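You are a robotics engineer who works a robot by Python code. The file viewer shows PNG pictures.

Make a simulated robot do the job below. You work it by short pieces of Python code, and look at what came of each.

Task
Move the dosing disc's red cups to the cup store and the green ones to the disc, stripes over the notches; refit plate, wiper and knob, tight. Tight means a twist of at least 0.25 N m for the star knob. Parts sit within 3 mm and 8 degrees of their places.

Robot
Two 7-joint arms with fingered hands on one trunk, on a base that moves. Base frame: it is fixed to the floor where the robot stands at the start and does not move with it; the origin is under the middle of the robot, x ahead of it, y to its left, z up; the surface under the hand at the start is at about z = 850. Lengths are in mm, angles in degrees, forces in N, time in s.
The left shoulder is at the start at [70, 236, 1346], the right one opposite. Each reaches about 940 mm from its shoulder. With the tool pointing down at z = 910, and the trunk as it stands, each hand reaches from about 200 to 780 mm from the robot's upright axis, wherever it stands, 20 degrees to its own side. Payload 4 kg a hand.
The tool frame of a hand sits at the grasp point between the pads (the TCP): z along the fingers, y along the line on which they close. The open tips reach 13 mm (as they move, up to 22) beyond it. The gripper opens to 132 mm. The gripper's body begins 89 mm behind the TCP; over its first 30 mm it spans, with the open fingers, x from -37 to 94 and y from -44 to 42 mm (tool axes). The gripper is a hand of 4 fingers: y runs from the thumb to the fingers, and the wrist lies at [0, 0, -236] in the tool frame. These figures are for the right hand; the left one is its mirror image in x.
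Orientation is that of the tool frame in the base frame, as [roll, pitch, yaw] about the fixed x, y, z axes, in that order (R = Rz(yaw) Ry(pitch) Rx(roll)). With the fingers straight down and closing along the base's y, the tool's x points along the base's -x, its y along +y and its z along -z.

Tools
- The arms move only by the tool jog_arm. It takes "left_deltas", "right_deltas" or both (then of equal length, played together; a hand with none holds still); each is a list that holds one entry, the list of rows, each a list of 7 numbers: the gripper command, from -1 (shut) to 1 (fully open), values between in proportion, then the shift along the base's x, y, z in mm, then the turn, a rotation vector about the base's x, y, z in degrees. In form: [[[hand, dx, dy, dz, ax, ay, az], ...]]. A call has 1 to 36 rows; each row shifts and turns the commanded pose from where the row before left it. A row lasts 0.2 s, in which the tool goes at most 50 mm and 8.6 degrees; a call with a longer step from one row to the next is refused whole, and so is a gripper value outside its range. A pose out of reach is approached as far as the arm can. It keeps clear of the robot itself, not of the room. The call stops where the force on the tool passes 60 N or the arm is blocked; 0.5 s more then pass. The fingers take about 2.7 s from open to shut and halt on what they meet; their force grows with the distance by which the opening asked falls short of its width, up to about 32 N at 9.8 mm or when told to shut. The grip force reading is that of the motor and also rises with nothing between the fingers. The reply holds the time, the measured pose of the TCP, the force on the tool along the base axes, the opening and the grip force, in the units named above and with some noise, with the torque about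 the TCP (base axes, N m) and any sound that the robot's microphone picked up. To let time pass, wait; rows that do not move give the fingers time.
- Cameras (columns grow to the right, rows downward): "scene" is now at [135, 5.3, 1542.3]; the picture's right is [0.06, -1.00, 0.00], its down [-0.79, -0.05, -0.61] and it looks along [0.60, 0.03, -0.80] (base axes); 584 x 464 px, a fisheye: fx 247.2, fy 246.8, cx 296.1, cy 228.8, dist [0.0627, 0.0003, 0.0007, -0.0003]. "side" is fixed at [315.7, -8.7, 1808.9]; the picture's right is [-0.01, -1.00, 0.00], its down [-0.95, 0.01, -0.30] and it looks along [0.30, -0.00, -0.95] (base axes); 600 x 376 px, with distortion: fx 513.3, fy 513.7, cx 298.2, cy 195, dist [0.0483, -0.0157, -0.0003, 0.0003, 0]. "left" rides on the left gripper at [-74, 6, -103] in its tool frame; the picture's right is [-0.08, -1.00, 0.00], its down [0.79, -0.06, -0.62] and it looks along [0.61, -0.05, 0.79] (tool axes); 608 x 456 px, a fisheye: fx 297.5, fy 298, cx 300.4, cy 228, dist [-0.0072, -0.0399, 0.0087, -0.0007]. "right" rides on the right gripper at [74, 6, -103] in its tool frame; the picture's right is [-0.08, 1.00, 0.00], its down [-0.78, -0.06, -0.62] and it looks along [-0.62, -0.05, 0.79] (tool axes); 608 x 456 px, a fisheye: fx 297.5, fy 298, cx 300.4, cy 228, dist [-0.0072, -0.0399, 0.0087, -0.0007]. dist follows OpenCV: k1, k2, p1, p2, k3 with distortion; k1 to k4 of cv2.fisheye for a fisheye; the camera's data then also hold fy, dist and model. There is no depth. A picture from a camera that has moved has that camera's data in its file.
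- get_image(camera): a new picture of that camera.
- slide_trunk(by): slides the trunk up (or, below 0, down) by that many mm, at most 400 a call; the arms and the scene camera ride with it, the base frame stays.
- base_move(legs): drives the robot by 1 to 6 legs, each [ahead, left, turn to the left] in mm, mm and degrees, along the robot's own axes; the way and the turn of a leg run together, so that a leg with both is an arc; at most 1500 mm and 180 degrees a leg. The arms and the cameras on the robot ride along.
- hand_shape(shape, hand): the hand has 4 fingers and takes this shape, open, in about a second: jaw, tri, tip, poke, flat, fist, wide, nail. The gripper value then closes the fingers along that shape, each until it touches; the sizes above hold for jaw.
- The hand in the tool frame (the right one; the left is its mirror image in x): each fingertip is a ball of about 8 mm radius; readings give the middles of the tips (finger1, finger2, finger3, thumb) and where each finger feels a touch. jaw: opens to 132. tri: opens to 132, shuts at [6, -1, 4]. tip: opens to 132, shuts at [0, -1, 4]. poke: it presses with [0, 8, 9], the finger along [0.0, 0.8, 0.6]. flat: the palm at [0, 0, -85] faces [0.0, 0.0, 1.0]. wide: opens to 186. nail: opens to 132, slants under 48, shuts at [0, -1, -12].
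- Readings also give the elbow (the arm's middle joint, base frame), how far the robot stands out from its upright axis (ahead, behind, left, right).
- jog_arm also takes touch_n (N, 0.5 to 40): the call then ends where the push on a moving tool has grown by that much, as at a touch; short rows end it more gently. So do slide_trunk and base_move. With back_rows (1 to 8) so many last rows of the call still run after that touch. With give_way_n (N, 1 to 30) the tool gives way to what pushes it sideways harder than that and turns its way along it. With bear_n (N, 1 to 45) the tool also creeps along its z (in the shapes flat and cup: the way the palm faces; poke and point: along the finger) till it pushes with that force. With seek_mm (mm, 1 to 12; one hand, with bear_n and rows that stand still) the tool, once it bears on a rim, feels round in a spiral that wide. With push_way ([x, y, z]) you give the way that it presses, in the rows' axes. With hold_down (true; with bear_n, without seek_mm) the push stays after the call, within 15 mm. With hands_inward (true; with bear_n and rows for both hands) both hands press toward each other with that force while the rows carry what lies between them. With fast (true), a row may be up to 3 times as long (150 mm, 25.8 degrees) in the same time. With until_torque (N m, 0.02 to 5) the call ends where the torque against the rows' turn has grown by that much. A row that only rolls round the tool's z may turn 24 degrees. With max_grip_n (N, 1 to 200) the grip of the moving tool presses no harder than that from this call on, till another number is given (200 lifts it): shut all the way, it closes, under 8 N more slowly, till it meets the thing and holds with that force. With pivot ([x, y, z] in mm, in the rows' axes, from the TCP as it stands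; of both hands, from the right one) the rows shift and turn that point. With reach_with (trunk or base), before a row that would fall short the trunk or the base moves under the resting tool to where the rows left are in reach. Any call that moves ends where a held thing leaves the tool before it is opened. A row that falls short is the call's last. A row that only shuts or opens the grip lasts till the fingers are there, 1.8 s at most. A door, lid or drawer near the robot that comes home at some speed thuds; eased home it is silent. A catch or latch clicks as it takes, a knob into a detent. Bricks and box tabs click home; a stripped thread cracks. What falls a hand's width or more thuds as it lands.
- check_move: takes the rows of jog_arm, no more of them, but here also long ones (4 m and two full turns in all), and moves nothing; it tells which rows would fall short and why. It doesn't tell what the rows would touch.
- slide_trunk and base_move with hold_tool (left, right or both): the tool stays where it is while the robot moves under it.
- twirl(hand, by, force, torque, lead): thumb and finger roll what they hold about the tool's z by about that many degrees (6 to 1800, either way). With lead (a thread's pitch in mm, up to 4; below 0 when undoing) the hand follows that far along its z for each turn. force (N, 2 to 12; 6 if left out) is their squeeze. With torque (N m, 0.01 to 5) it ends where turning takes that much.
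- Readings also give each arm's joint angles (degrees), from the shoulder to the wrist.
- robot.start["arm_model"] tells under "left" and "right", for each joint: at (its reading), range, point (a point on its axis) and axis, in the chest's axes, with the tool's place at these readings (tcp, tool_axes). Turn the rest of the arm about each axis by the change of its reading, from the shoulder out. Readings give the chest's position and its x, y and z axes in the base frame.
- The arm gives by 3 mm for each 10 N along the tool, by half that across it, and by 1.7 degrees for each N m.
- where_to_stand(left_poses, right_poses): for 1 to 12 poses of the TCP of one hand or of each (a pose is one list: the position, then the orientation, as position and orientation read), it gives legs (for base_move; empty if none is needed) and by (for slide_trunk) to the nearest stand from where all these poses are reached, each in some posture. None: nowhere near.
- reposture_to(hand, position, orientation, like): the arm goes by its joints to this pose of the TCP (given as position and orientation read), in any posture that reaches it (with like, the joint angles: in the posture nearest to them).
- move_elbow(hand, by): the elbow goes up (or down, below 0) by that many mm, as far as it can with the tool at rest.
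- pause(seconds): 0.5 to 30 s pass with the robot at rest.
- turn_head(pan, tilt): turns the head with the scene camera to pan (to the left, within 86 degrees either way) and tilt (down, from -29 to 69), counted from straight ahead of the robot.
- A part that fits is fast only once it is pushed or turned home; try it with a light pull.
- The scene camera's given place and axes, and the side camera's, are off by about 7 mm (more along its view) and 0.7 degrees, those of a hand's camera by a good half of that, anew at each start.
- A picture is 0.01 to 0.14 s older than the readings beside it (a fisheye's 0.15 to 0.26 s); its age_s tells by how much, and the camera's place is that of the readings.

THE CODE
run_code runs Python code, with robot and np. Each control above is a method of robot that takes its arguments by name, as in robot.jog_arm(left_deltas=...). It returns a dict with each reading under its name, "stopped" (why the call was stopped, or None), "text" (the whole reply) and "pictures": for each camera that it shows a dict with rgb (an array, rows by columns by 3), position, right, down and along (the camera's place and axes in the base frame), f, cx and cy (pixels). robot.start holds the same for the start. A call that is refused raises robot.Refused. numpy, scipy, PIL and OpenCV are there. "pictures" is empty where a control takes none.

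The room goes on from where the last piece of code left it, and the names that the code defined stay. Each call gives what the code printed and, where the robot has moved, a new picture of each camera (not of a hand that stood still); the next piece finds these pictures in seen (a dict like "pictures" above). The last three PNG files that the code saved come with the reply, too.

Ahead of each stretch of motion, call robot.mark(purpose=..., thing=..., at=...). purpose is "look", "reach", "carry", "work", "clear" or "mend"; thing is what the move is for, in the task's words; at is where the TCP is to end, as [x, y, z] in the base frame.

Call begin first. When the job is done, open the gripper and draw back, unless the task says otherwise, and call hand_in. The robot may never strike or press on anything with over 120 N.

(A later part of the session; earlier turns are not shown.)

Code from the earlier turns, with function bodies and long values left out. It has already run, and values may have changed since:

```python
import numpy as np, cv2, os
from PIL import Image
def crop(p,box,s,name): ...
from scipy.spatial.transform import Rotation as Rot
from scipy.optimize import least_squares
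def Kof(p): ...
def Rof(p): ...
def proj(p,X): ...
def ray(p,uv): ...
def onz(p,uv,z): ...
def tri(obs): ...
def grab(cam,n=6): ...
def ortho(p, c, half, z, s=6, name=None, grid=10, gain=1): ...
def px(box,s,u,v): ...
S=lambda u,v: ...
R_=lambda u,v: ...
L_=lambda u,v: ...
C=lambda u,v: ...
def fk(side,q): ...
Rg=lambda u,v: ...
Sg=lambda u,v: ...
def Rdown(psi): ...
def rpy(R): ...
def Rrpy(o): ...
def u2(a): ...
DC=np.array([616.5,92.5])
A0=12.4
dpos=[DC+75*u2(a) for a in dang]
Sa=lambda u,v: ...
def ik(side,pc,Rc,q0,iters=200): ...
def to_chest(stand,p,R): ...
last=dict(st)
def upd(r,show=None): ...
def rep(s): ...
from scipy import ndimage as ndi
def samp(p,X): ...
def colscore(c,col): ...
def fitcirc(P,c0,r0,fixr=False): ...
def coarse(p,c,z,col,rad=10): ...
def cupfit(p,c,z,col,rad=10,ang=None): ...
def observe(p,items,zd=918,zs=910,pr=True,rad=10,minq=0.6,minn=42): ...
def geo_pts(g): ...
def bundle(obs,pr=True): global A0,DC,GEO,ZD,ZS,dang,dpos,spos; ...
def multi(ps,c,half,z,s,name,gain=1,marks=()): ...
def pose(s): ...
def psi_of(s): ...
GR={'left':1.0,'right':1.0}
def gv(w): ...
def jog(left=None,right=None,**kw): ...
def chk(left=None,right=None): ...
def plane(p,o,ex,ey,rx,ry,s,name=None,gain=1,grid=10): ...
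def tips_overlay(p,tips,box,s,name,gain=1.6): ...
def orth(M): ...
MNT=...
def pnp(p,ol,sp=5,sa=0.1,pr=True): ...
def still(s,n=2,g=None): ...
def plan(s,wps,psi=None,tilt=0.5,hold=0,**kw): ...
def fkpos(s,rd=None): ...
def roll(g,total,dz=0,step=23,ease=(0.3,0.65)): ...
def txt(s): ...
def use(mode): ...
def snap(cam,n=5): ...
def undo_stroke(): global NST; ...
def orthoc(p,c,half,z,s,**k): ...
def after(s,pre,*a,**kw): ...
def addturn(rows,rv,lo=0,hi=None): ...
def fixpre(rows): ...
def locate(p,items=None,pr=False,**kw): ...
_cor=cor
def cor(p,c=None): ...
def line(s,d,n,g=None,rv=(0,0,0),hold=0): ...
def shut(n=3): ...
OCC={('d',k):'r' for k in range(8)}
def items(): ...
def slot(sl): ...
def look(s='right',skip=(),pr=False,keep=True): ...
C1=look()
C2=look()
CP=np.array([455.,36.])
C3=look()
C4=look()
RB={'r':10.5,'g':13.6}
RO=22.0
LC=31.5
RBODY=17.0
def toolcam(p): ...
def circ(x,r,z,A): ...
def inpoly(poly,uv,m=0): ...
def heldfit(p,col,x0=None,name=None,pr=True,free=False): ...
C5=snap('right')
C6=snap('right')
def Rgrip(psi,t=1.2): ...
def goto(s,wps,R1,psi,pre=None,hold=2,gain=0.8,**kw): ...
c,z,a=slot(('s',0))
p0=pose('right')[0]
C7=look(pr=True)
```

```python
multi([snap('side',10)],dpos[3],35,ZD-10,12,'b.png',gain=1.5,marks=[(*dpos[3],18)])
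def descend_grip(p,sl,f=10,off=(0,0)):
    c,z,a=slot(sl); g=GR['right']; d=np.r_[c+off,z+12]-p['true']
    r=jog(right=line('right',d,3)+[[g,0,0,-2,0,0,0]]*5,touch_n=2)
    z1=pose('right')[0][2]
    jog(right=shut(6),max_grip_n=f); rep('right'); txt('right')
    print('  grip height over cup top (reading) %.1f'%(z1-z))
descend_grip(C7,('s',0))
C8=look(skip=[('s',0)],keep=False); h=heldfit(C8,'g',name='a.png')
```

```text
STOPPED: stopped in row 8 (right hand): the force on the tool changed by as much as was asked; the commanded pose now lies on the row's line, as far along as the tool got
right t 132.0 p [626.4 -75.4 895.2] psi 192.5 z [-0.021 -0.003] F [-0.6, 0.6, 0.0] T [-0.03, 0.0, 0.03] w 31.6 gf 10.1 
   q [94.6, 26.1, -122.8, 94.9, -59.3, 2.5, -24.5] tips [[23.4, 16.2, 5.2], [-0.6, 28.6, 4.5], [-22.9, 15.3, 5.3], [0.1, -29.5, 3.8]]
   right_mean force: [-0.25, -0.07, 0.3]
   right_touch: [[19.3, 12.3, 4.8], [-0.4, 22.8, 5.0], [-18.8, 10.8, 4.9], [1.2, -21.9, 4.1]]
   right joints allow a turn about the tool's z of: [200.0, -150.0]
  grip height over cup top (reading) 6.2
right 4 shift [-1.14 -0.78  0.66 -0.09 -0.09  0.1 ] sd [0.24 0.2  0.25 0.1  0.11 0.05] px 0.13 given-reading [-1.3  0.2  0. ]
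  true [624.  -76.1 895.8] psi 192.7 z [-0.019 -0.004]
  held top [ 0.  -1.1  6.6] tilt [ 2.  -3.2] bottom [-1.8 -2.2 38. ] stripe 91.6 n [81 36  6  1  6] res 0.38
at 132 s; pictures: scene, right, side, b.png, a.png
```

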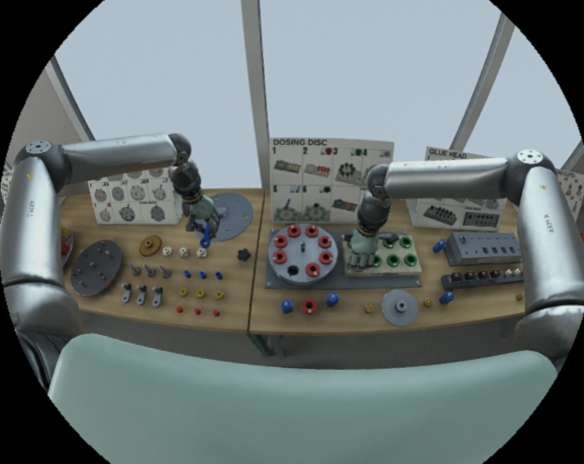

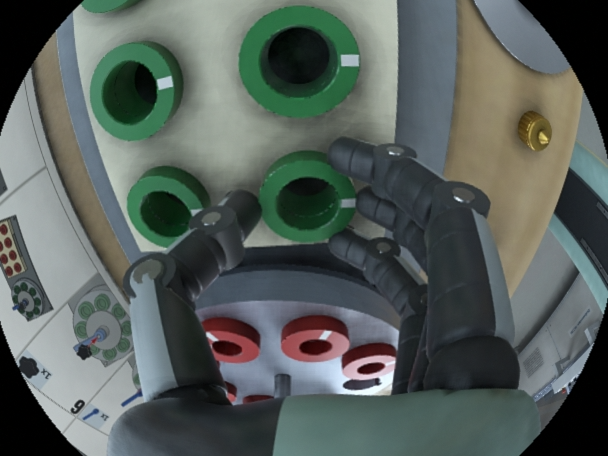

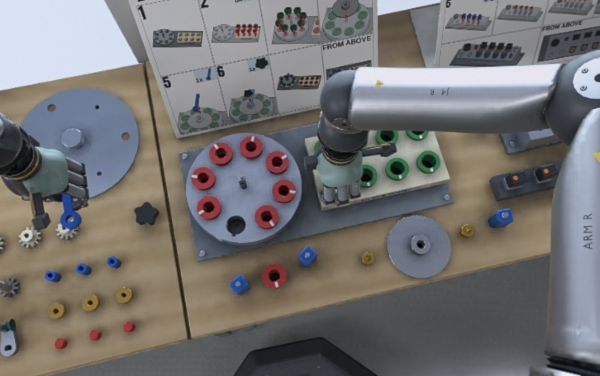

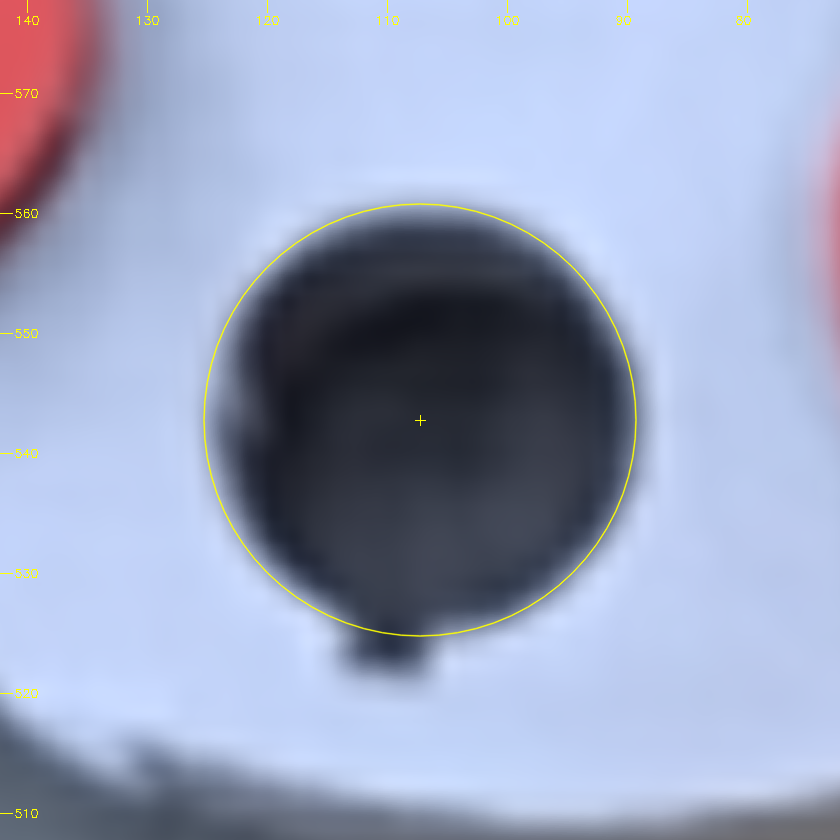

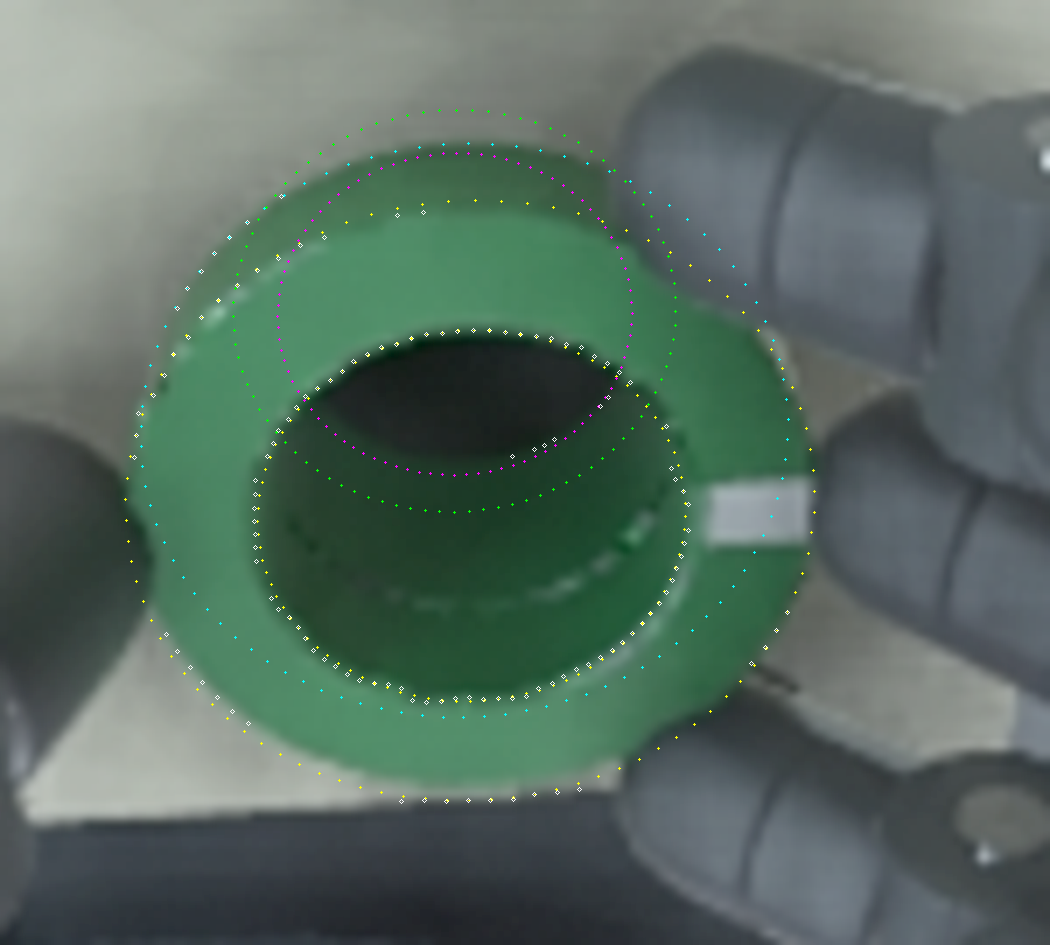

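```python
import inspect
def edge_pick(pf,ss,j,col,near):
    d=pf[8:]-pf[:-8]; sm=ss[4:-4]; mag=np.linalg.norm(pf[6:-2]-pf[2:-6],axis=1)*2
    cn=colscore(pf,col)/(pf.sum(1)+40)*300; dc=cn[8:]-cn[:-8]
    if j==0: gq=np.maximum(d[:,0 if col=='r' else 1],np.clip(colscore(d,col),0,None))
    elif j==4: gq=np.linalg.norm(d,axis=1)
    elif j==1 and near: gq=-d[:,0 if col=='r' else 1]
    else: gq=-dc
    k=gq.argmax()
    if gq[k]<(7 if j!=4 else 9) or k in(0,len(gq)-1): return None
    if j in(1,2,3) and not(j==1 and near):
        lo,hi=max(k-3,0),min(k+4,len(gq)); k2=lo+mag[lo:hi].argmax()
        if mag[k2]>25: gq=mag; k=k2
    lo,hi=max(k-4,0),min(k+5,len(gq)); w=np.clip(gq[lo:hi]-0.6*gq[k],0,None); return (w*sm[lo:hi]).sum()/w.sum()
def heldfit(p,col,x0=None,name=None,pr=True,free=False,sy=90):
    q=toolcam(p); rgb=np.asarray(p['rgb'],float); x=np.array([0,0,6.6,0,0.]) if x0 is None else np.array(x0[:5],float)
    A=np.radians(np.arange(0,360,4.)); rb=RB[col]; dims=np.array([LC,RBODY,rb]); ch=rgb[...,0 if col=='r' else 1]
    if x0 is None:
        best=None
        for dx in np.arange(-5,5.1,1):
            for dy in np.arange(-5,5.1,1):
                y=x+[dx,dy,0,0,0]; i=proj(q,circ(y,rb-1.2,0,A)); o=proj(q,circ(y,rb+1.2,0,A))
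                df=ndi.map_coordinates(ch,o.T[::-1],order=1)-ndi.map_coordinates(ch,i.T[::-1],order=1); sc=np.median(df)+0.5*np.mean(np.clip(df,-5,40))
                if best is None or sc>best[0]: best=(sc,y)
        x=best[1]
    tips=np.array(p['tips']); ca=np.cos(A); deg=np.degrees(A)
    curs=lambda dm:[(dm[2],0),(RO,0),(RO,10),(dm[1],dm[0]),(dm[2],dm[0])]
    for it,W in enumerate([4,6,4,3,2,1.6]):
        U=[proj(q,circ(x,r,z,A)) for r,z in curs(dims)]; nf=np.ones(len(A),bool)
        for t in tips:
            ta=np.degrees(np.arctan2(t[1]-x[1],t[0]-x[0])); nf&=abs((deg-ta+180)%360-180)>17
        f1=~((deg>12)&(deg<105))
        vis=[~(inpoly(U[4],U[0],-1)&(it>0)),nf&f1,(ca>0.15)&f1&nf&~inpoly(U[3],U[2],-0.7),(ca>0.3)&((deg<18)|(deg>180))&~inpoly(U[2],U[3],-0.7),inpoly(U[0],U[4],1.8)]
        if it>0: vis[0]|=inpoly(U[4],U[0],-1)&(ndi.map_coordinates(rgb.sum(2),(U[0]+(U[0].mean(0)-U[0])*0.1).T[::-1],order=1)<0.6*ndi.map_coordinates(rgb.sum(2),(U[0]-(U[0].mean(0)-U[0])*0.1).T[::-1],order=1))
        E=[]
        for j,(u,v) in enumerate(zip(U,vis)):
            if it==0 and j>1: continue
            t=np.roll(u,-1,0)-np.roll(u,1,0); nrm=np.c_[t[:,1],-t[:,0]]; nrm/=np.linalg.norm(nrm,axis=1)[:,None]
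            if ((u-u.mean(0))*nrm).sum()<0: nrm=-nrm
            Wj=W if j>1 else min(W,3.5)
            ss=np.arange(-Wj-1,Wj+1.01,0.25)
            for i in np.where(v)[0]:
                pts=u[i]+ss[:,None]*nrm[i]; pf=np.stack([ndi.map_coordinates(rgb[...,k],pts.T[::-1],order=1) for k in range(3)],1)
                s0=edge_pick(pf,ss,j,col,ca[i]>0.1)
                if s0 is not None: E.append((j,i,u[i]+s0*nrm[i],nrm[i]))
        J=np.array([e[0] for e in E]); I=np.array([e[1] for e in E]); Pp=np.array([e[2] for e in E]); N=np.array([e[3] for e in E])
        sig=np.where(J>=3,0.25,0.35)
        def f(y):
            Uu=np.array([proj(q,circ(y,r,z,A)) for r,z in curs(y[5:8])])
            return np.r_[((Uu[J,I]-Pp)*N).sum(1)/sig,y[3:5]/4,(y[2]-6.6)/2,(y[5:8]-[LC,RBODY,rb])/(np.array([2,2,.5]) if free else np.array([.01,.01,.1]))]
        r=least_squares(f,np.r_[x,dims],loss='cauchy' if it>1 else 'soft_l1',f_scale=1.2); x=r.x[:5]; dims=r.x[5:8]
    Aa=np.radians(np.arange(sy-35,sy+35,0.5)); w=np.mean([samp(q,circ(x,rr,0,Aa)).min(-1) for rr in np.arange(rb+2.2,RO-2.2,0.5)],0)
    k=ndi.gaussian_filter1d(w,5).argmax(); ww=np.clip(w-np.percentile(w,30)-0.3*(w[k]-np.percentile(w,30)),0,None)*(abs(np.arange(len(w))-k)<28); yaw=np.degrees((ww*Aa).sum()/ww.sum())
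    Rc=Rot.from_rotvec(np.radians([x[3],x[4],0])).as_matrix(); bot=x[:3]+Rc[:,2]*LC; n=np.bincount(J,minlength=5); res=0.33*np.median(abs(r.fun[:len(J)]))
    if pr: print('  held top',x[:3].round(1),'tilt',x[3:5].round(1),'bottom',bot.round(1),'stripe %.1f'%yaw,'n',n,'res %.2f'%res,dims.round(1) if free else '')
    if name:
        box=(240,130,390,265); s=6; im=np.array(crop(p,box,s,name)); im=np.ascontiguousarray((255*(im/255.)**0.7).astype(np.uint8))
        for (rr,z),cc in zip(curs(dims),[(255,255,0),(255,255,0),(0,255,255),(0,0,255),(255,0,255)]):
            for u in (proj(q,circ(x,rr,z,A))-box[:2]+.5)*s-.5: cv2.circle(im,(int(round(u[0])),int(round(u[1]))),1,cc,-1)
        for u in (Pp-box[:2]+.5)*s-.5: cv2.circle(im,(int(round(u[0])),int(round(u[1]))),2,(255,255,255),1)
        Image.fromarray(im).save(name)
    return dict(x=x,top=x[:3],R=Rc,bot=bot,yaw=yaw,n=n,res=res)
RB['g']=13.75
for p in (C1,C4,C5,C6): heldfit(p,'r',free=True)
heldfit(C8,'g',free=True); h=heldfit(C8,'g')
OCC[('s',0)]=None
c,z,a=slot(('d',3)); p0=pose('right')[0]
robot.mark(purpose='carry',thing='green cup, to the disc',at=[float(c[0]),float(c[1]),911])
LIFT=[[-1,0,0,3,0,0,0],[-1,0,0,7,0,0,0],[-1,0,0,12,0,0,0]]
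rows=goto('right',[[*p0[:2],965],[c[0]+8,c[1]-35,962],[*c,z-10+38+8]],Rgrip(a),a,pre=LIFT,vmax=35,rot=(0.15,0.9),blend=25)
jog(right=rows); rep('right'); txt('right')
C9=look(); h=heldfit(C9,'g',name='a.png'); heldfit(C9,'g',free=True);
```

```text
held top [-1.3  1.   6.5] tilt [ 0.4 -0.8] bottom [-1.7  0.8 38. ] stripe 91.9 n [88 50  9  1 12] res 0.20 [31.1 16.4 10.4]
  held top [-2.   2.5  6.7] tilt [ 2.2 -1.3] bottom [-2.7  1.3 38.2] stripe 88.9 n [70 23  6 17 15] res 0.22 [30.8 17.3 10.4]
  held top [-2.   2.5  6.4] tilt [ 2.1 -0.9] bottom [-2.5  1.3 37.9] stripe 88.5 n [73 45  7 19 15] res 0.29 [31.  17.  10.5]
  held top [-2.9  2.   6.8] tilt [ 0.  -0.5] bottom [-3.2  2.  38.3] stripe 89.0 n [84 42  8 19 10] res 0.21 [31.1 16.9 10.5]
  held top [-0.5 -1.2  7.5] tilt [ 0.7 -0.2] bottom [-0.6 -1.5 39. ] stripe 91.1 n [78 47  8  0 27] res 0.22 [30.6 17.  14. ]
  held top [-0.9 -1.2  8. ] tilt [ 0.6 -1. ] bottom [-1.4 -1.5 39.5] stripe 91.0 n [82 46  8  1 27] res 0.27 
right t 135.9 p [542.4 107.2 941.9] psi 170.0 z [-0.015  0.004] F [-0.2, -0.2, -0.4] T [0.03, 0.01, -0.02] w 31.3 gf 10.2 
   q [93.3, 3.2, -110.7, 91.5, -69.0, 3.3, 18.2] tips [[23.4, 16.2, 5.2], [-0.6, 28.6, 4.5], [-22.9, 15.3, 5.3], [0.1, -29.5, 3.8]]
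   right_mean force: [-0.05, 0.18, -0.47]
   right_touch: [[18.8, 11.4, 4.9], [-0.3, 21.4, 4.1], [-19.0, 11.1, 5.9], [1.1, -21.7, 3.9]]
   right joints allow a turn about the tool's z of: [160.0, -210.0]
right 5 shift [-1.14  0.32  0.67 -0.08 -0.05 -0.  ] sd [0.26 0.3  0.3  0.1  0.09 0.06] px 0.16 given-reading [-0.9 -0.6  0. ]
  true [540.4 106.8 942.5] psi 170.0 z [-0.014  0.003]
  held top [-0.8 -0.6  8. ] tilt [ 1.4 -1.7] bottom [-1.8 -1.4 39.5] stripe 92.0 n [68 33  8 16 29] res 0.20 
  held top [-0.5 -0.6  7.3] tilt [ 1.3 -0.3] bottom [-0.7 -1.3 38.8] stripe 91.4 n [65 35  8 17 29] res 0.20 [30.1 17.5 13.9]
at 136 s; pictures: scene, right, side, a.png
```

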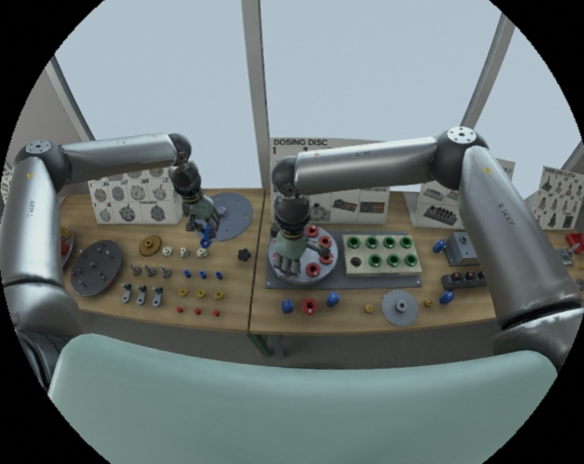

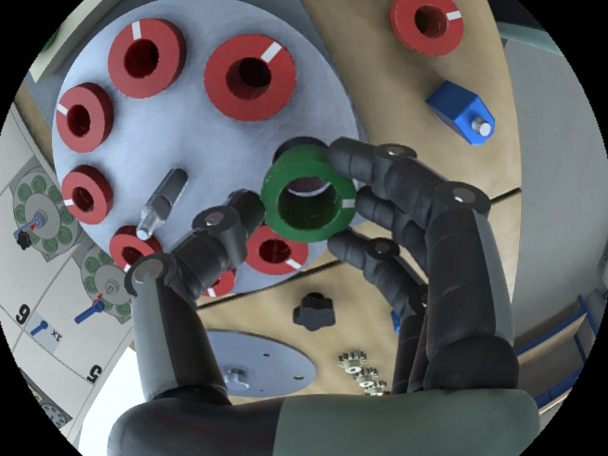

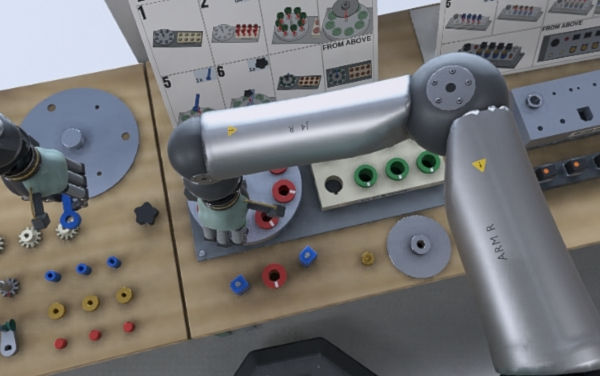

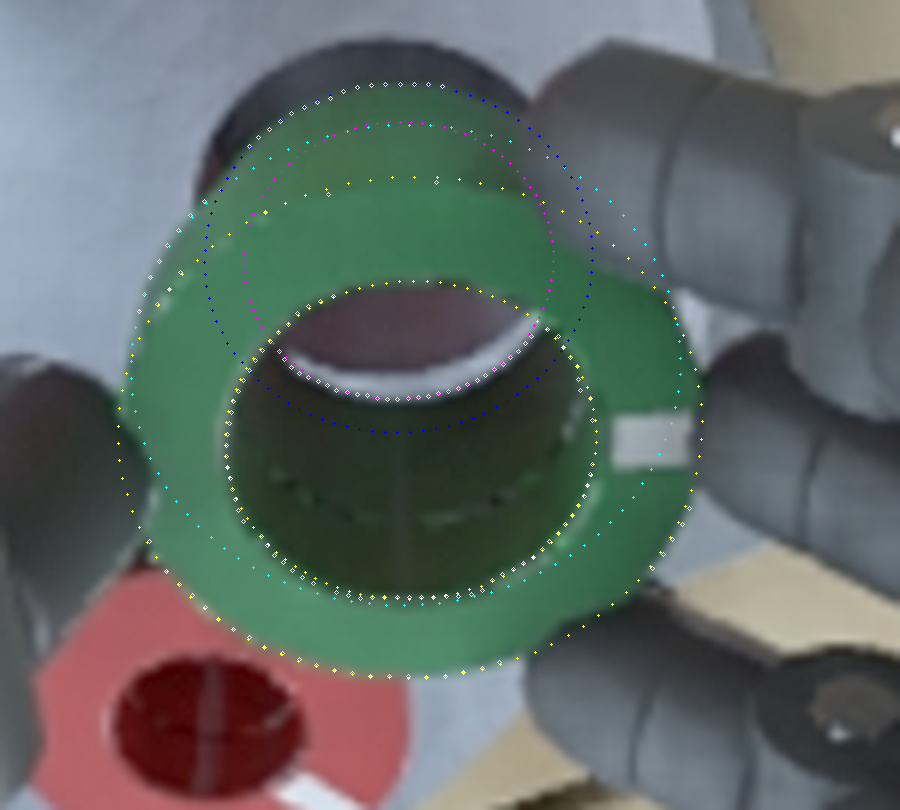

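```python
LC=30.5; RBODY=17.2; RB['g']=13.95; RB['r']=10.5
def misfit(p,h,sl,pr=True):
    c,z,a=slot(sl); R=p['Rtrue']; b=p['true']+R@h['bot']; ax=R@h['R'][:,2]
    sv=R@h['R']@np.r_[u2(h['yaw']),0]; da=(a-np.degrees(np.arctan2(sv[1],sv[0]))+180)%360-180
    tv=np.degrees(np.cross(ax,[0,0,-1.]))
    if pr: print('  to go xy',(c-b[:2]).round(2),'gap %.1f'%(b[2]-(z-10)),'turn %.1f'%da,'lean',tv[:2].round(1))
    return c-b[:2],b[2]-(z-10),da,tv
def align_rows(p,h,sl,gap_end,n=2,lean_min=0.9):
    dxy,gap,da,tv=misfit(p,h,sl,pr=False); rv=np.r_[tv[:2] if np.linalg.norm(tv)>lean_min else (0,0),da]
    v=p['Rtrue']@h['bot']; sh=v-Rot.from_rotvec(np.radians(rv)).as_matrix()@v
    return line('right',np.r_[dxy,gap_end-gap]+sh,n,rv=rv)
h=heldfit(C9,'g'); misfit(C9,h,('d',3))
jog(right=align_rows(C9,h,('d',3),3)+shut(2)); rep('right')
C10=look(); h=heldfit(C10,'g',name='a.png'); misfit(C10,h,('d',3));
```

```text
held top [-0.3 -0.6  7.1] tilt [ 1.3 -0.8] bottom [-0.7 -1.3 37.6] stripe 91.8 n [67 34  9 14 29] res 0.23 
  to go xy [ 1.49 -0.13] gap 10.1 turn 1.6 lean [-0.7  0.6]
right t 136.8 p [544.1 106.8 934.9] psi 171.6 z [-0.032 -0.002] F [0.3, -0.1, -0.7] T [-0.01, 0.0, 0.04] w 31.3 gf 10.0 
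   q [92.7, 2.6, -111.4, 89.4, -68.6, 4.4, 15.3] tips [[23.4, 16.2, 5.2], [-0.6, 28.6, 4.5], [-22.9, 15.3, 5.3], [0.1, -29.5, 3.8]]
right 5 shift [-0.34  0.55  0.79 -0.04 -0.04  0.  ] sd [0.22 0.25 0.26 0.09 0.09 0.05] px 0.09 given-reading [-1.1 -0.2 -0.4]
  true [542.7 107.1 935.2] psi 171.7 z [-0.031 -0.003]
  held top [-0.1 -0.5  6.8] tilt [ 1.3 -0.7] bottom [-0.5 -1.2 37.3] stripe 91.8 n [63 43  9 18 29] res 0.18 
  to go xy [-0.06  0.02] gap 3.0 turn 0.1 lean [-0.3 -0.4]
at 137 s; pictures: scene, right, side, a.png
```

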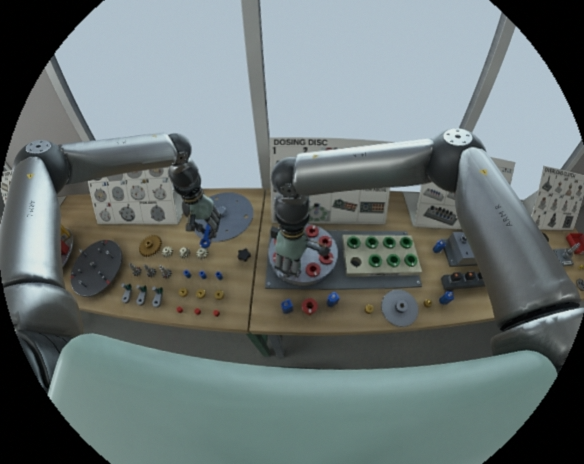

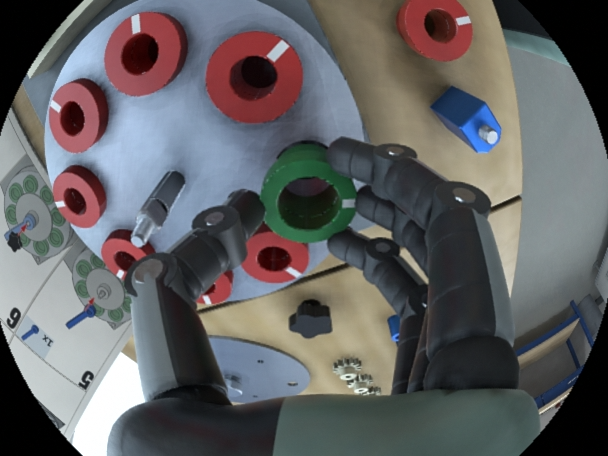

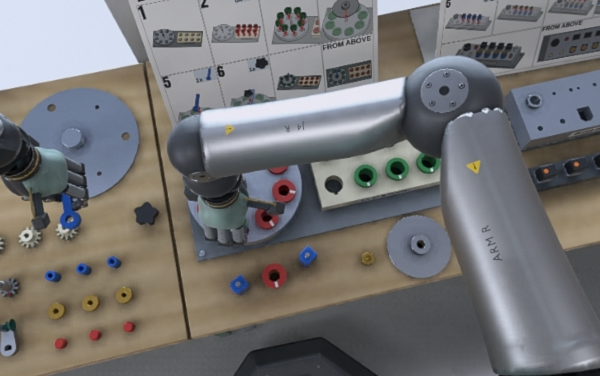

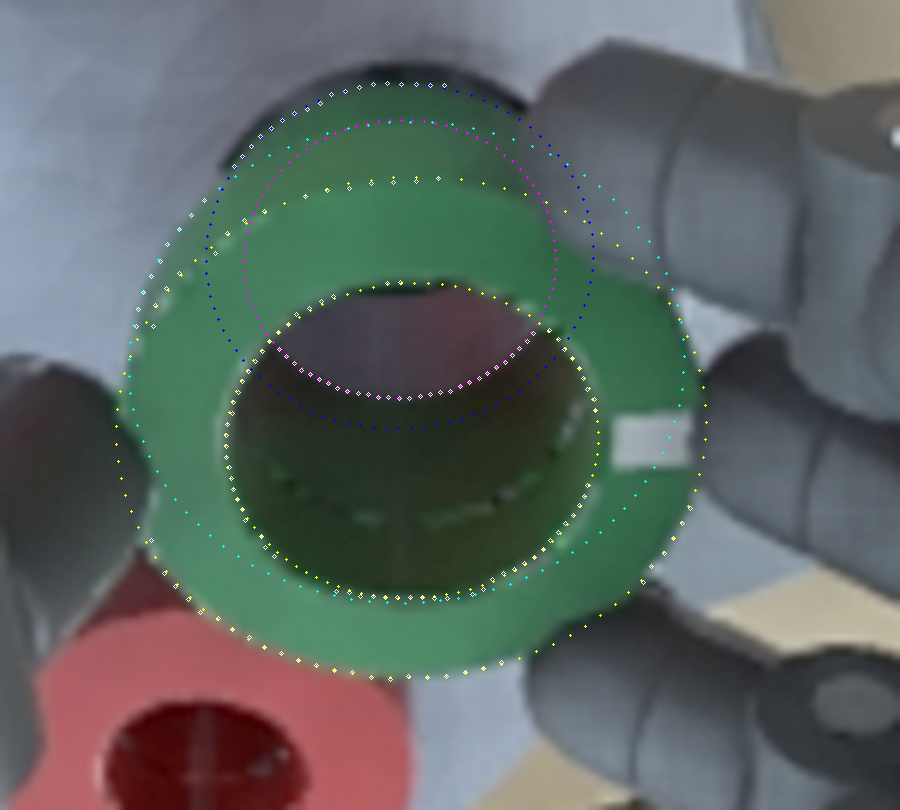

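```python
def insert_rows(gap): 
    n=int(np.ceil((gap+20.5+2.5)/3.0)); return [[-1,0,0,-3.0,0,0,0]]*n
jog(right=insert_rows(3),touch_n=3); rep('right'); txt('right')
C11=look(keep=False); h=heldfit(C11,'g',name='a.png'); misfit(C11,h,('d',3));
```

```text
STOPPED: stopped in row 9 (right hand): the force on the tool changed by as much as was asked; the commanded pose now lies on the row's line, as far along as the tool got
right t 139.3 p [543.6 107.3 911.9] psi 171.6 z [-0.029 -0.003] F [-1.6, 0.0, 0.4] T [0.03, -0.01, -0.01] w 31.2 gf 10.8 
   q [90.3, 1.9, -112.9, 87.3, -67.1, 2.9, 14.1] tips [[23.4, 16.2, 5.2], [-0.6, 28.6, 4.5], [-22.9, 15.3, 5.3], [-0.4, -28.2, 2.9]]
   right_touch: [[19.2, 12.6, 5.3], [-0.9, 22.2, 5.3], [-18.6, 11.1, 4.7], [0.0, -21.8, 4.0]]
   right joints allow a turn about the tool's z of: [160.0, -200.0]
   stopped in row 9 (right hand): the force on the tool changed by as much as was asked; the commanded pose now lies on the row's line, as far along as the tool got
right 5 shift [-0.6  -0.54  0.46 -0.08 -0.01  0.02] sd [0.17 0.22 0.23 0.09 0.08 0.05] px 0.12 given-reading [ 0.2  0.5 -0.4]
  true [543.1 107.1 911.9] psi 171.6 z [-0.029 -0.003]
  held top [-0.4 -0.2  7. ] tilt [ 1.5 -0. ] bottom [-0.4 -1.  37.5] stripe 91.8 n [85 50  6  1 25] res 0.21 
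  to go xy [-0.33  0.01] gap -20.5 turn 0.1 lean [ 0.4 -0.2]
at 139 s; pictures: scene, right, side, a.png
```

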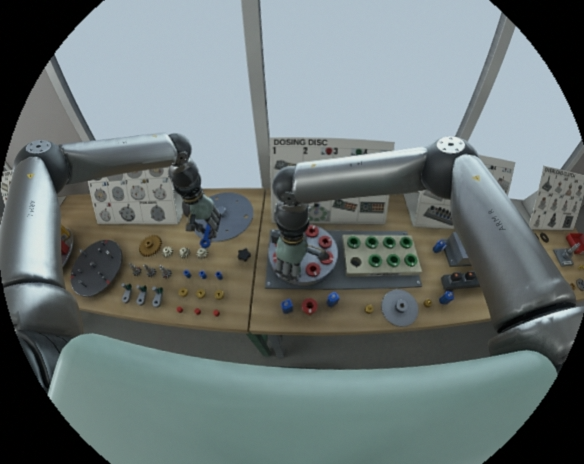

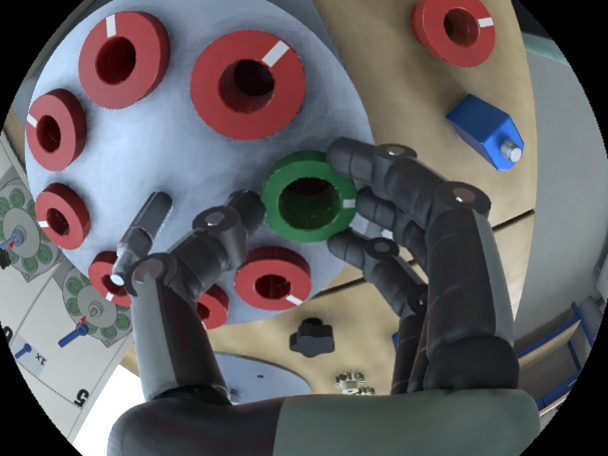

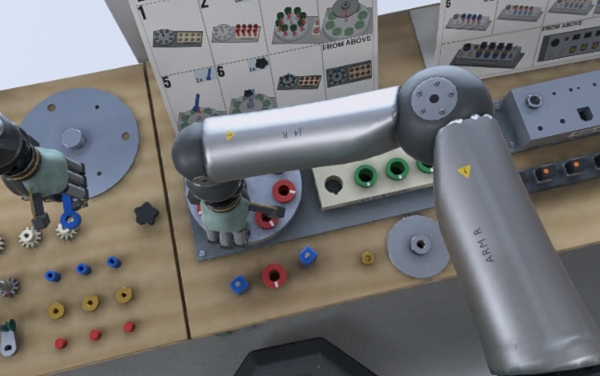

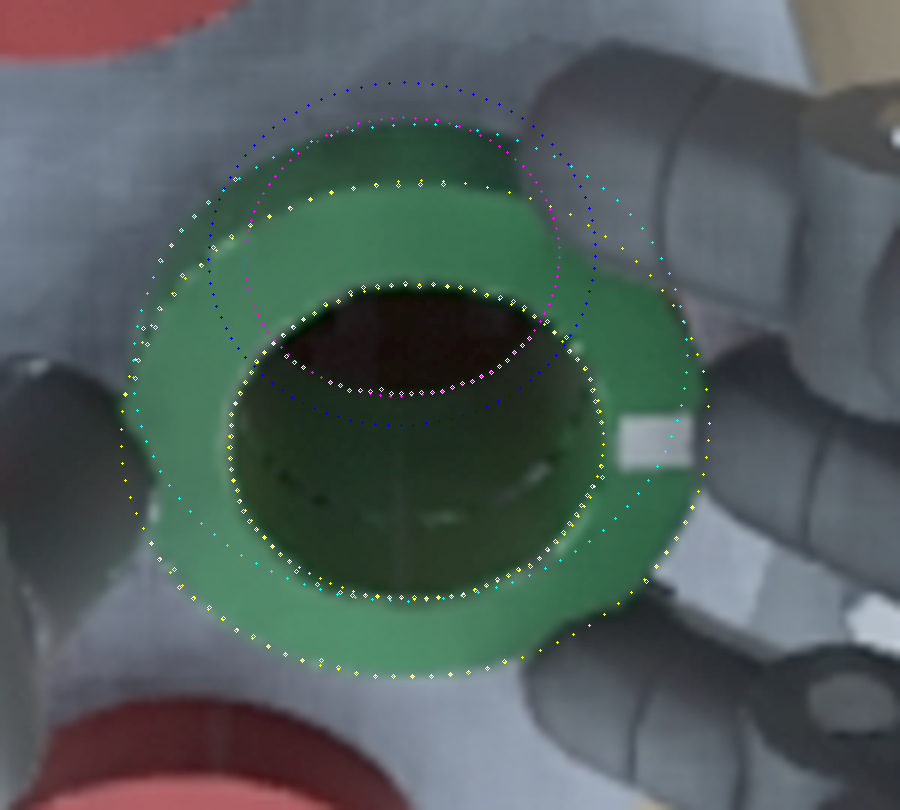

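```python
CN={'r':'red cup','g':'green cup'}
def fl(v): return [float(x) for x in v]
def release_go(cur,col,nxt,phi=0,via=None):
    OCC[cur]=col; p0=pose('right')[0]; c,z,a=slot(nxt); g=gv(52)
    robot.mark(purpose='clear',thing=CN[col],at=fl([*p0[:2],p0[2]+25]))
    jog(right=[[g,0,0,0,0,0,0]])
    robot.mark(purpose='reach',thing=CN[OCC[nxt]],at=fl([*c,z+7]))
    wps=[[*p0[:2],z+38]]+(via or [])+[[*c,z+38],[*c,z+27]]
    rows=goto('right',wps,Rgrip(a+phi),a+phi,vmax=30,blend=18,rot=(0.2,0.85)); jog(right=rows); rep('right')
    return look()
def grip(p,sl,f=10):
    c,z,a=slot(sl); g=GR['right']; d=np.r_[c,z+12]-p['true']
    assert np.linalg.norm(d[:2])<6 and 5<-d[2]<30, d
    r=jog(right=line('right',d,3)+[[g,0,0,-2,0,0,0]]*5,touch_n=2)
    z1=pose('right')[0][2]-z; print('  grip height %.1f'%z1); assert z1<9.5
    jog(right=shut(6),max_grip_n=f); print('  w',last['right_width'],'gf',last['right_grip_force'],'touch',last.get('right_touch'))
    assert last['right_grip_force']>5
def carry(src,dst,phi=0,name='a.png'):
    col=OCC[src]; OCC[src]=None; c,z,a=slot(dst); p0=pose('right')[0]
    robot.mark(purpose='carry',thing=CN[col]+(', to the disc' if dst[0]=='d' else ', to the cup store'),at=fl([*c,z+7]))
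    v=c-p0[:2]; t=np.clip((DC-p0[:2])@v/(v@v),0,1); dist=np.linalg.norm(p0[:2]+t*v-DC)
    H=1002 if dist<50 else 975
    zs=H if src[0]=='d' else H-10; ze=H if dst[0]=='d' else H-10
    rows=goto('right',[[*p0[:2],zs],[*c,ze],[*c,z+36]],Rgrip(a+phi),a+phi,pre=LIFT,vmax=38,rot=(0.08,0.86),blend=22)
    print('  rows',len(rows),'spindle distance %.0f'%dist); t_=chk(right=rows); assert 'every row is in reach' in t_, t_
    r=jog(right=rows); rep('right'); assert not r['stopped']
    p=look(); h=heldfit(p,col,name=name,sy=90+phi); h['yaw']-=0.8; h['col']=col; misfit(p,h,dst); return p,h
def place(p,h,dst,phi=0):
    dxy,gap,da,tv=misfit(p,h,dst,pr=False)
    assert np.linalg.norm(dxy)<6 and 3<gap<16 and abs(da)<8 and h['res']<0.45 and h['n'][3]+h['n'][4]>15,(dxy,gap,da,h)
    r=jog(right=align_rows(p,h,dst,3,n=2 if np.linalg.norm(dxy)<3 else 3)+insert_rows(3),touch_n=3)
    q=look(keep=False); h2=heldfit(q,h['col'],x0=h['x'],name='b.png',sy=90+phi); h2['yaw']-=0.8; h2['col']=h['col']; m=misfit(q,h2,dst)
    print('  F',last['right_force'],'SEATED' if m[1]<-18.8 else 'NOT SEATED'); return m[1]<-18.8,q,h2
p=release_go(('d',3),'g',('d',2)); grip(p,('d',2)); p,h=carry(('d',2),('s',0))
```

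```text
right t 143.5 p [572.6 156.1 929.8] psi 124.8 z [-0.021  0.006] F [0.4, -0.8, 0.2] T [0.02, 0.01, -0.01] w 52.1 gf 0.0 
   q [91.0, -5.4, -111.3, 74.2, -69.0, 7.6, 55.9] tips [[23.3, 34.8, 5.4], [0.1, 34.1, 4.8], [-23.6, 33.5, 4.7], [0.4, -35.8, 3.9]]
right 7 shift [-0.64  0.54  1.87  0.01  0.06  0.01] sd [0.22 0.23 0.24 0.07 0.09 0.05] px 0.18 given-reading [-0.5 -0.5 -0.1]
  true [571.3 156.1 931.5] psi 124.8 z [-0.021  0.008]
STOPPED: stopped in row 8 (right hand): the force on the tool changed by as much as was asked; the commanded pose now lies on the row's line, as far along as the tool got
  grip height 5.5
  w 30.9 gf 7.7 touch [[19.6, 13.4, 6.9], [1.3, 21.5, 4.3], [-17.0, 10.6, 5.8], [2.9, -21.3, 3.5]]
  rows 18 spindle distance 27
right t 151.7 p [626.2 -77.  925.4] psi 192.7 z [-0.025 -0.007] F [1.0, 0.1, 0.3] T [-0.01, 0.02, 0.0] w 30.6 gf 10.3 
   q [102.5, 24.6, -128.4, 98.5, -56.3, 7.8, -20.5] tips [[22.7, 17.1, 6.0], [-0.1, 26.7, 4.9], [-22.3, 10.4, 4.6], [-0.4, -28.8, 2.9]]
right 5 shift [-0.45  0.01 -0.44 -0.04 -0.05  0.01] sd [0.27 0.23 0.27 0.09 0.1  0.05] px 0.14 given-reading [-1.3  0.2 -0. ]
  true [624.5 -76.9 924.9] psi 192.7 z [-0.024 -0.008]
  held top [ 2.2 -0.6  6.3] tilt [ 0.8 -2. ] bottom [ 1.1 -1.  36.8] stripe 91.1 n [70 24  9 15 20] res 0.19 
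  to go xy [-0.31  2.32] gap 9.2 turn 0.0 lean [-1.6 -1.1]
at 152 s; pictures: scene, right, side, a.png
```

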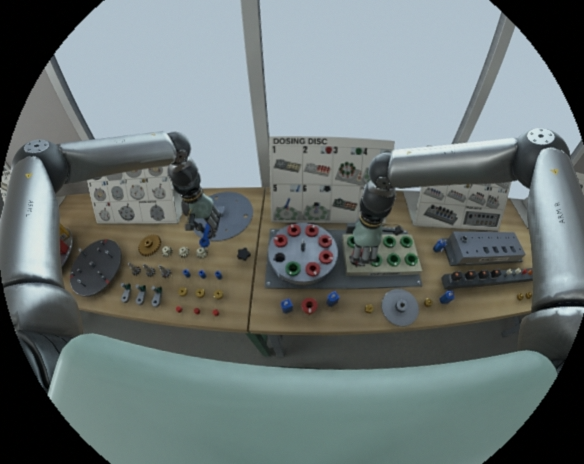

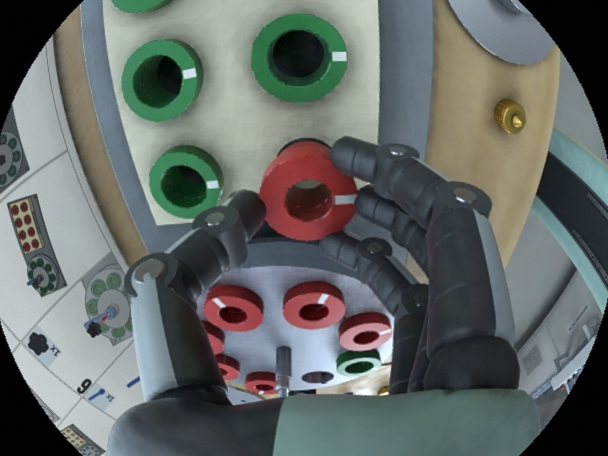

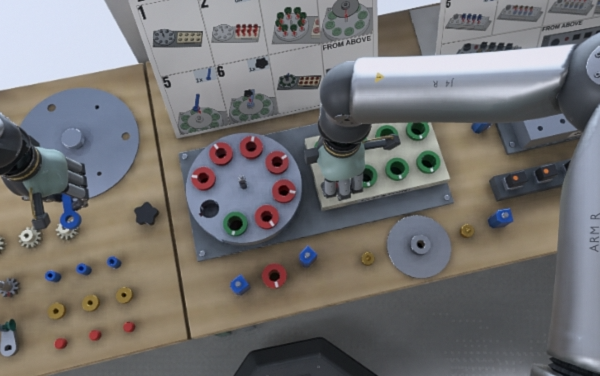

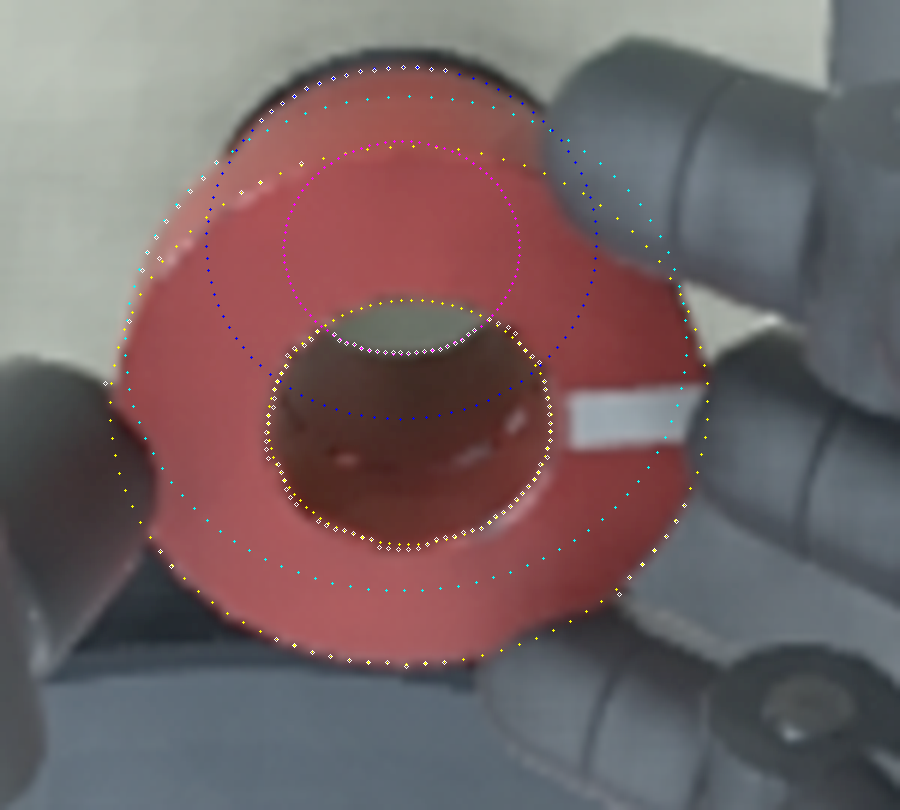

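```python
ok,q,h2=place(p,h,('s',0))
if ok:
    p=release_go(('s',0),'r',('s',4))
```

```text
STOPPED: stopped in row 11 (right hand): the force on the tool changed by as much as was asked; the commanded pose now lies on the row's line, as far along as the tool got
right 4 shift [-0.09 -0.27  0.33 -0.07 -0.08 -0.03] sd [0.24 0.21 0.24 0.1  0.11 0.05] px 0.2 given-reading [-0.6 -0.4  0.2]
  true [623.  -73.3 895.1] psi 192.6 z [-0.004 -0.029]
  held top [ 2.2 -0.6  6.5] tilt [ 0.9 -1.7] bottom [ 1.3 -1.1 37. ] stripe 91.3 n [80 45 10  0 19] res 0.19 
  to go xy [ 0.28 -0.37] gap -20.7 turn 0.3 lean [-0.2  0.3]
  F [1.4, -1.9, -1.0] SEATED
right t 158.3 p [693.7 -59.2 915.8] psi 192.0 z [-0.013 -0.015] F [0.0, -0.6, 0.5] T [0.01, 0.0, 0.03] w 52.7 gf 0.0 
   q [97.5, 18.5, -126.1, 79.9, -58.8, 12.9, -29.5] tips [[22.8, 34.7, 5.4], [0.7, 33.8, 4.9], [-22.6, 33.1, 4.6], [0.7, -36.2, 4.1]]
right 6 shift [-0.97 -0.85  0.15 -0.07 -0.01  0.13] sd [0.25 0.18 0.24 0.07 0.1  0.04] px 0.12 given-reading [-0.9 -0.  -0. ]
  true [691.7 -60.3 915.8] psi 192.2 z [-0.012 -0.016]
at 158 s; pictures: scene, right, side, b.png
```

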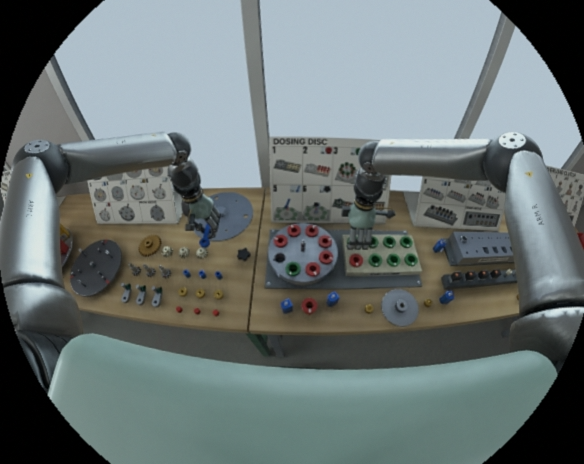

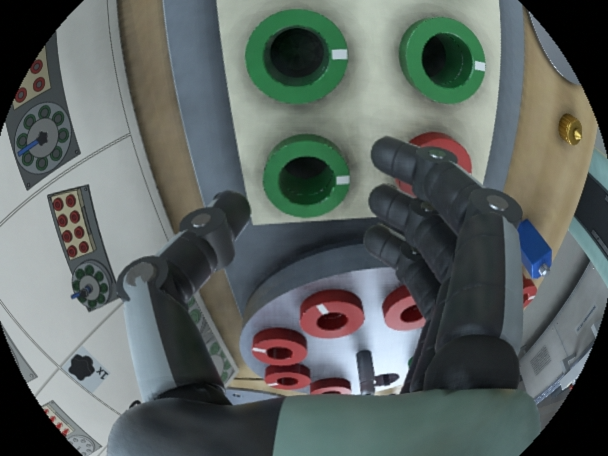

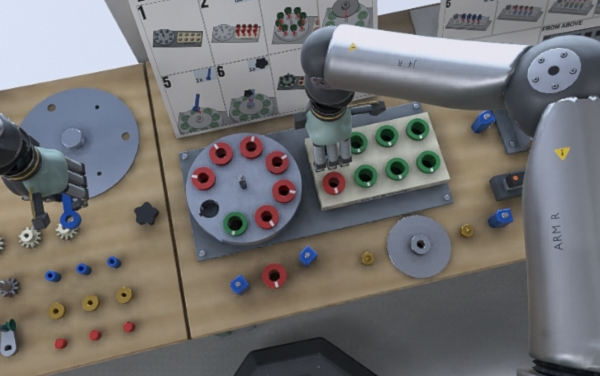

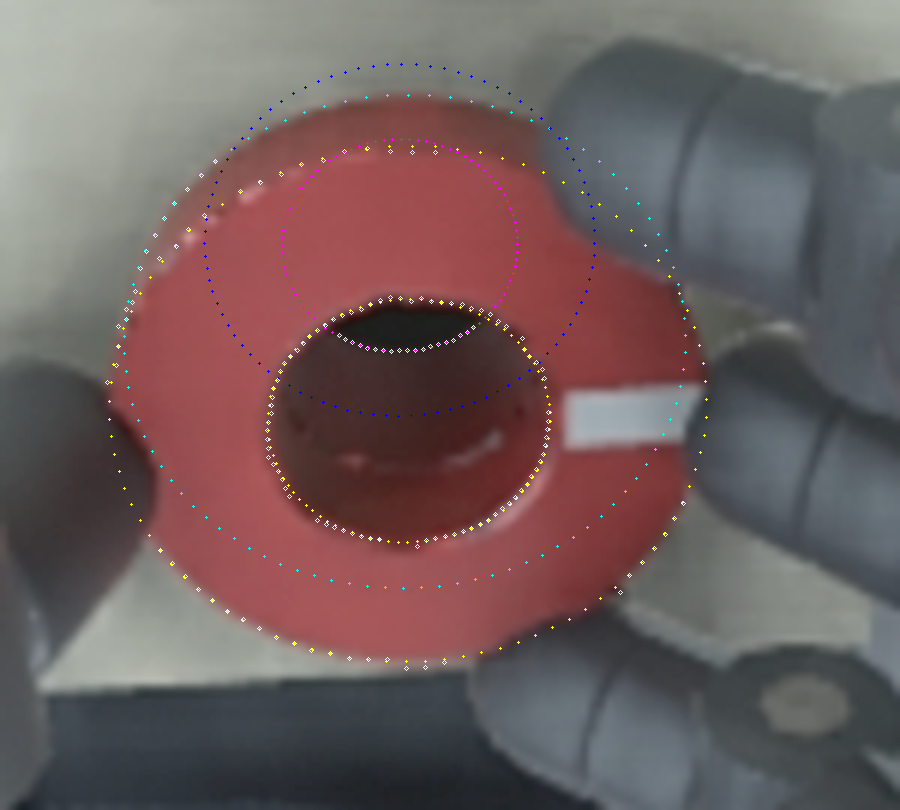

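```python
def gtilt(sl): return 0.3 if (sl[0]=='s' and sl[1]>=4) else 1.2
def grip(p,sl,phi=0,f=10):
    c,z,a=slot(sl); g=GR['right']; d=np.r_[c,z+12]-p['true']
    assert np.linalg.norm(d[:2])<6 and 5<-d[2]<30, d
    rv=Rot.from_matrix(Rgrip(a+phi,gtilt(sl))@p['Rtrue'].T).as_rotvec(degrees=True)
    if np.linalg.norm(rv[:2])<0.35: rv[:2]=0
    if abs(rv[2])<1: rv[2]=0
    r=jog(right=line('right',d,3,rv=rv*0.9)+[[g,0,0,-2,0,0,0]]*5,touch_n=2)
    z1=pose('right')[0][2]-z; print('  grip height %.1f'%z1); assert z1<9.5
    jog(right=shut(7),max_grip_n=f); print('  w',last['right_width'],'gf',last['right_grip_force'],'touch',last.get('right_touch'))
    assert last['right_grip_force']>5
def release_go(cur,col,nxt,phi=0,via=None,H=None,rot=(0.2,0.85)):
    OCC[cur]=col; p0=pose('right')[0]; c,z,a=slot(nxt); g=gv(52); H=H or z+38
    robot.mark(purpose='clear',thing=CN[col],at=fl([*p0[:2],p0[2]+25]))
    jog(right=[[g,0,0,0,0,0,0]])
    robot.mark(purpose='reach',thing=CN[OCC[nxt]],at=fl([*c,z+7]))
    wps=[[*p0[:2],H]]+(via or [])+[[*c,H],[*c,z+27]]
    rows=goto('right',wps,Rgrip(a+phi,gtilt(nxt)),a+phi,vmax=30,blend=18,rot=rot,gain=1.0); t_=chk(right=rows); assert 'every row is in reach' in t_, t_
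    jog(right=rows); rep('right')
    return look()
grip(p,('s',4)); p,h=carry(('s',4),('d',2))
```

```text
STOPPED: stopped in row 8 (right hand): the force on the tool changed by as much as was asked; the commanded pose now lies on the row's line, as far along as the tool got
  grip height 4.9
  w 32.1 gf 10.0 touch [[19.3, 13.4, 5.0], [1.2, 22.5, 4.8], [-18.2, 11.8, 4.8], [2.2, -30.2, 11.3]]
  rows 18 spindle distance 8
right t 166.3 p [573.5 156.9 940. ] psi 125.6 z [-0.011  0.012] F [-0.3, -0.4, -0.2] T [0.03, 0.01, -0.03] w 31.9 gf 7.3 
   q [93.6, -5.2, -113.1, 76.4, -67.0, 9.2, 57.4] tips [[22.7, 17.9, 4.5], [-0.2, 29.2, 4.3], [-22.9, 15.6, 5.1], [0.4, -28.1, 4.1]]
right 5 shift [-0.18 -0.88  1.71  0.01  0.03 -0.01] sd [0.24 0.27 0.28 0.08 0.09 0.06] px 0.17 given-reading [-0.6 -0.6 -0.2]
  true [572.7 155.4 941.5] psi 125.6 z [-0.011  0.013]
  held top [0.4 0.7 6.2] tilt [ 0.7 -0.1] bottom [ 0.3  0.3 36.7] stripe 90.2 n [68 42  8 17 29] res 0.30 
  to go xy [2.39 0.43] gap 10.0 turn -1.3 lean [-0.2 -0.2]
at 166 s; pictures: scene, right, side, a.png
```

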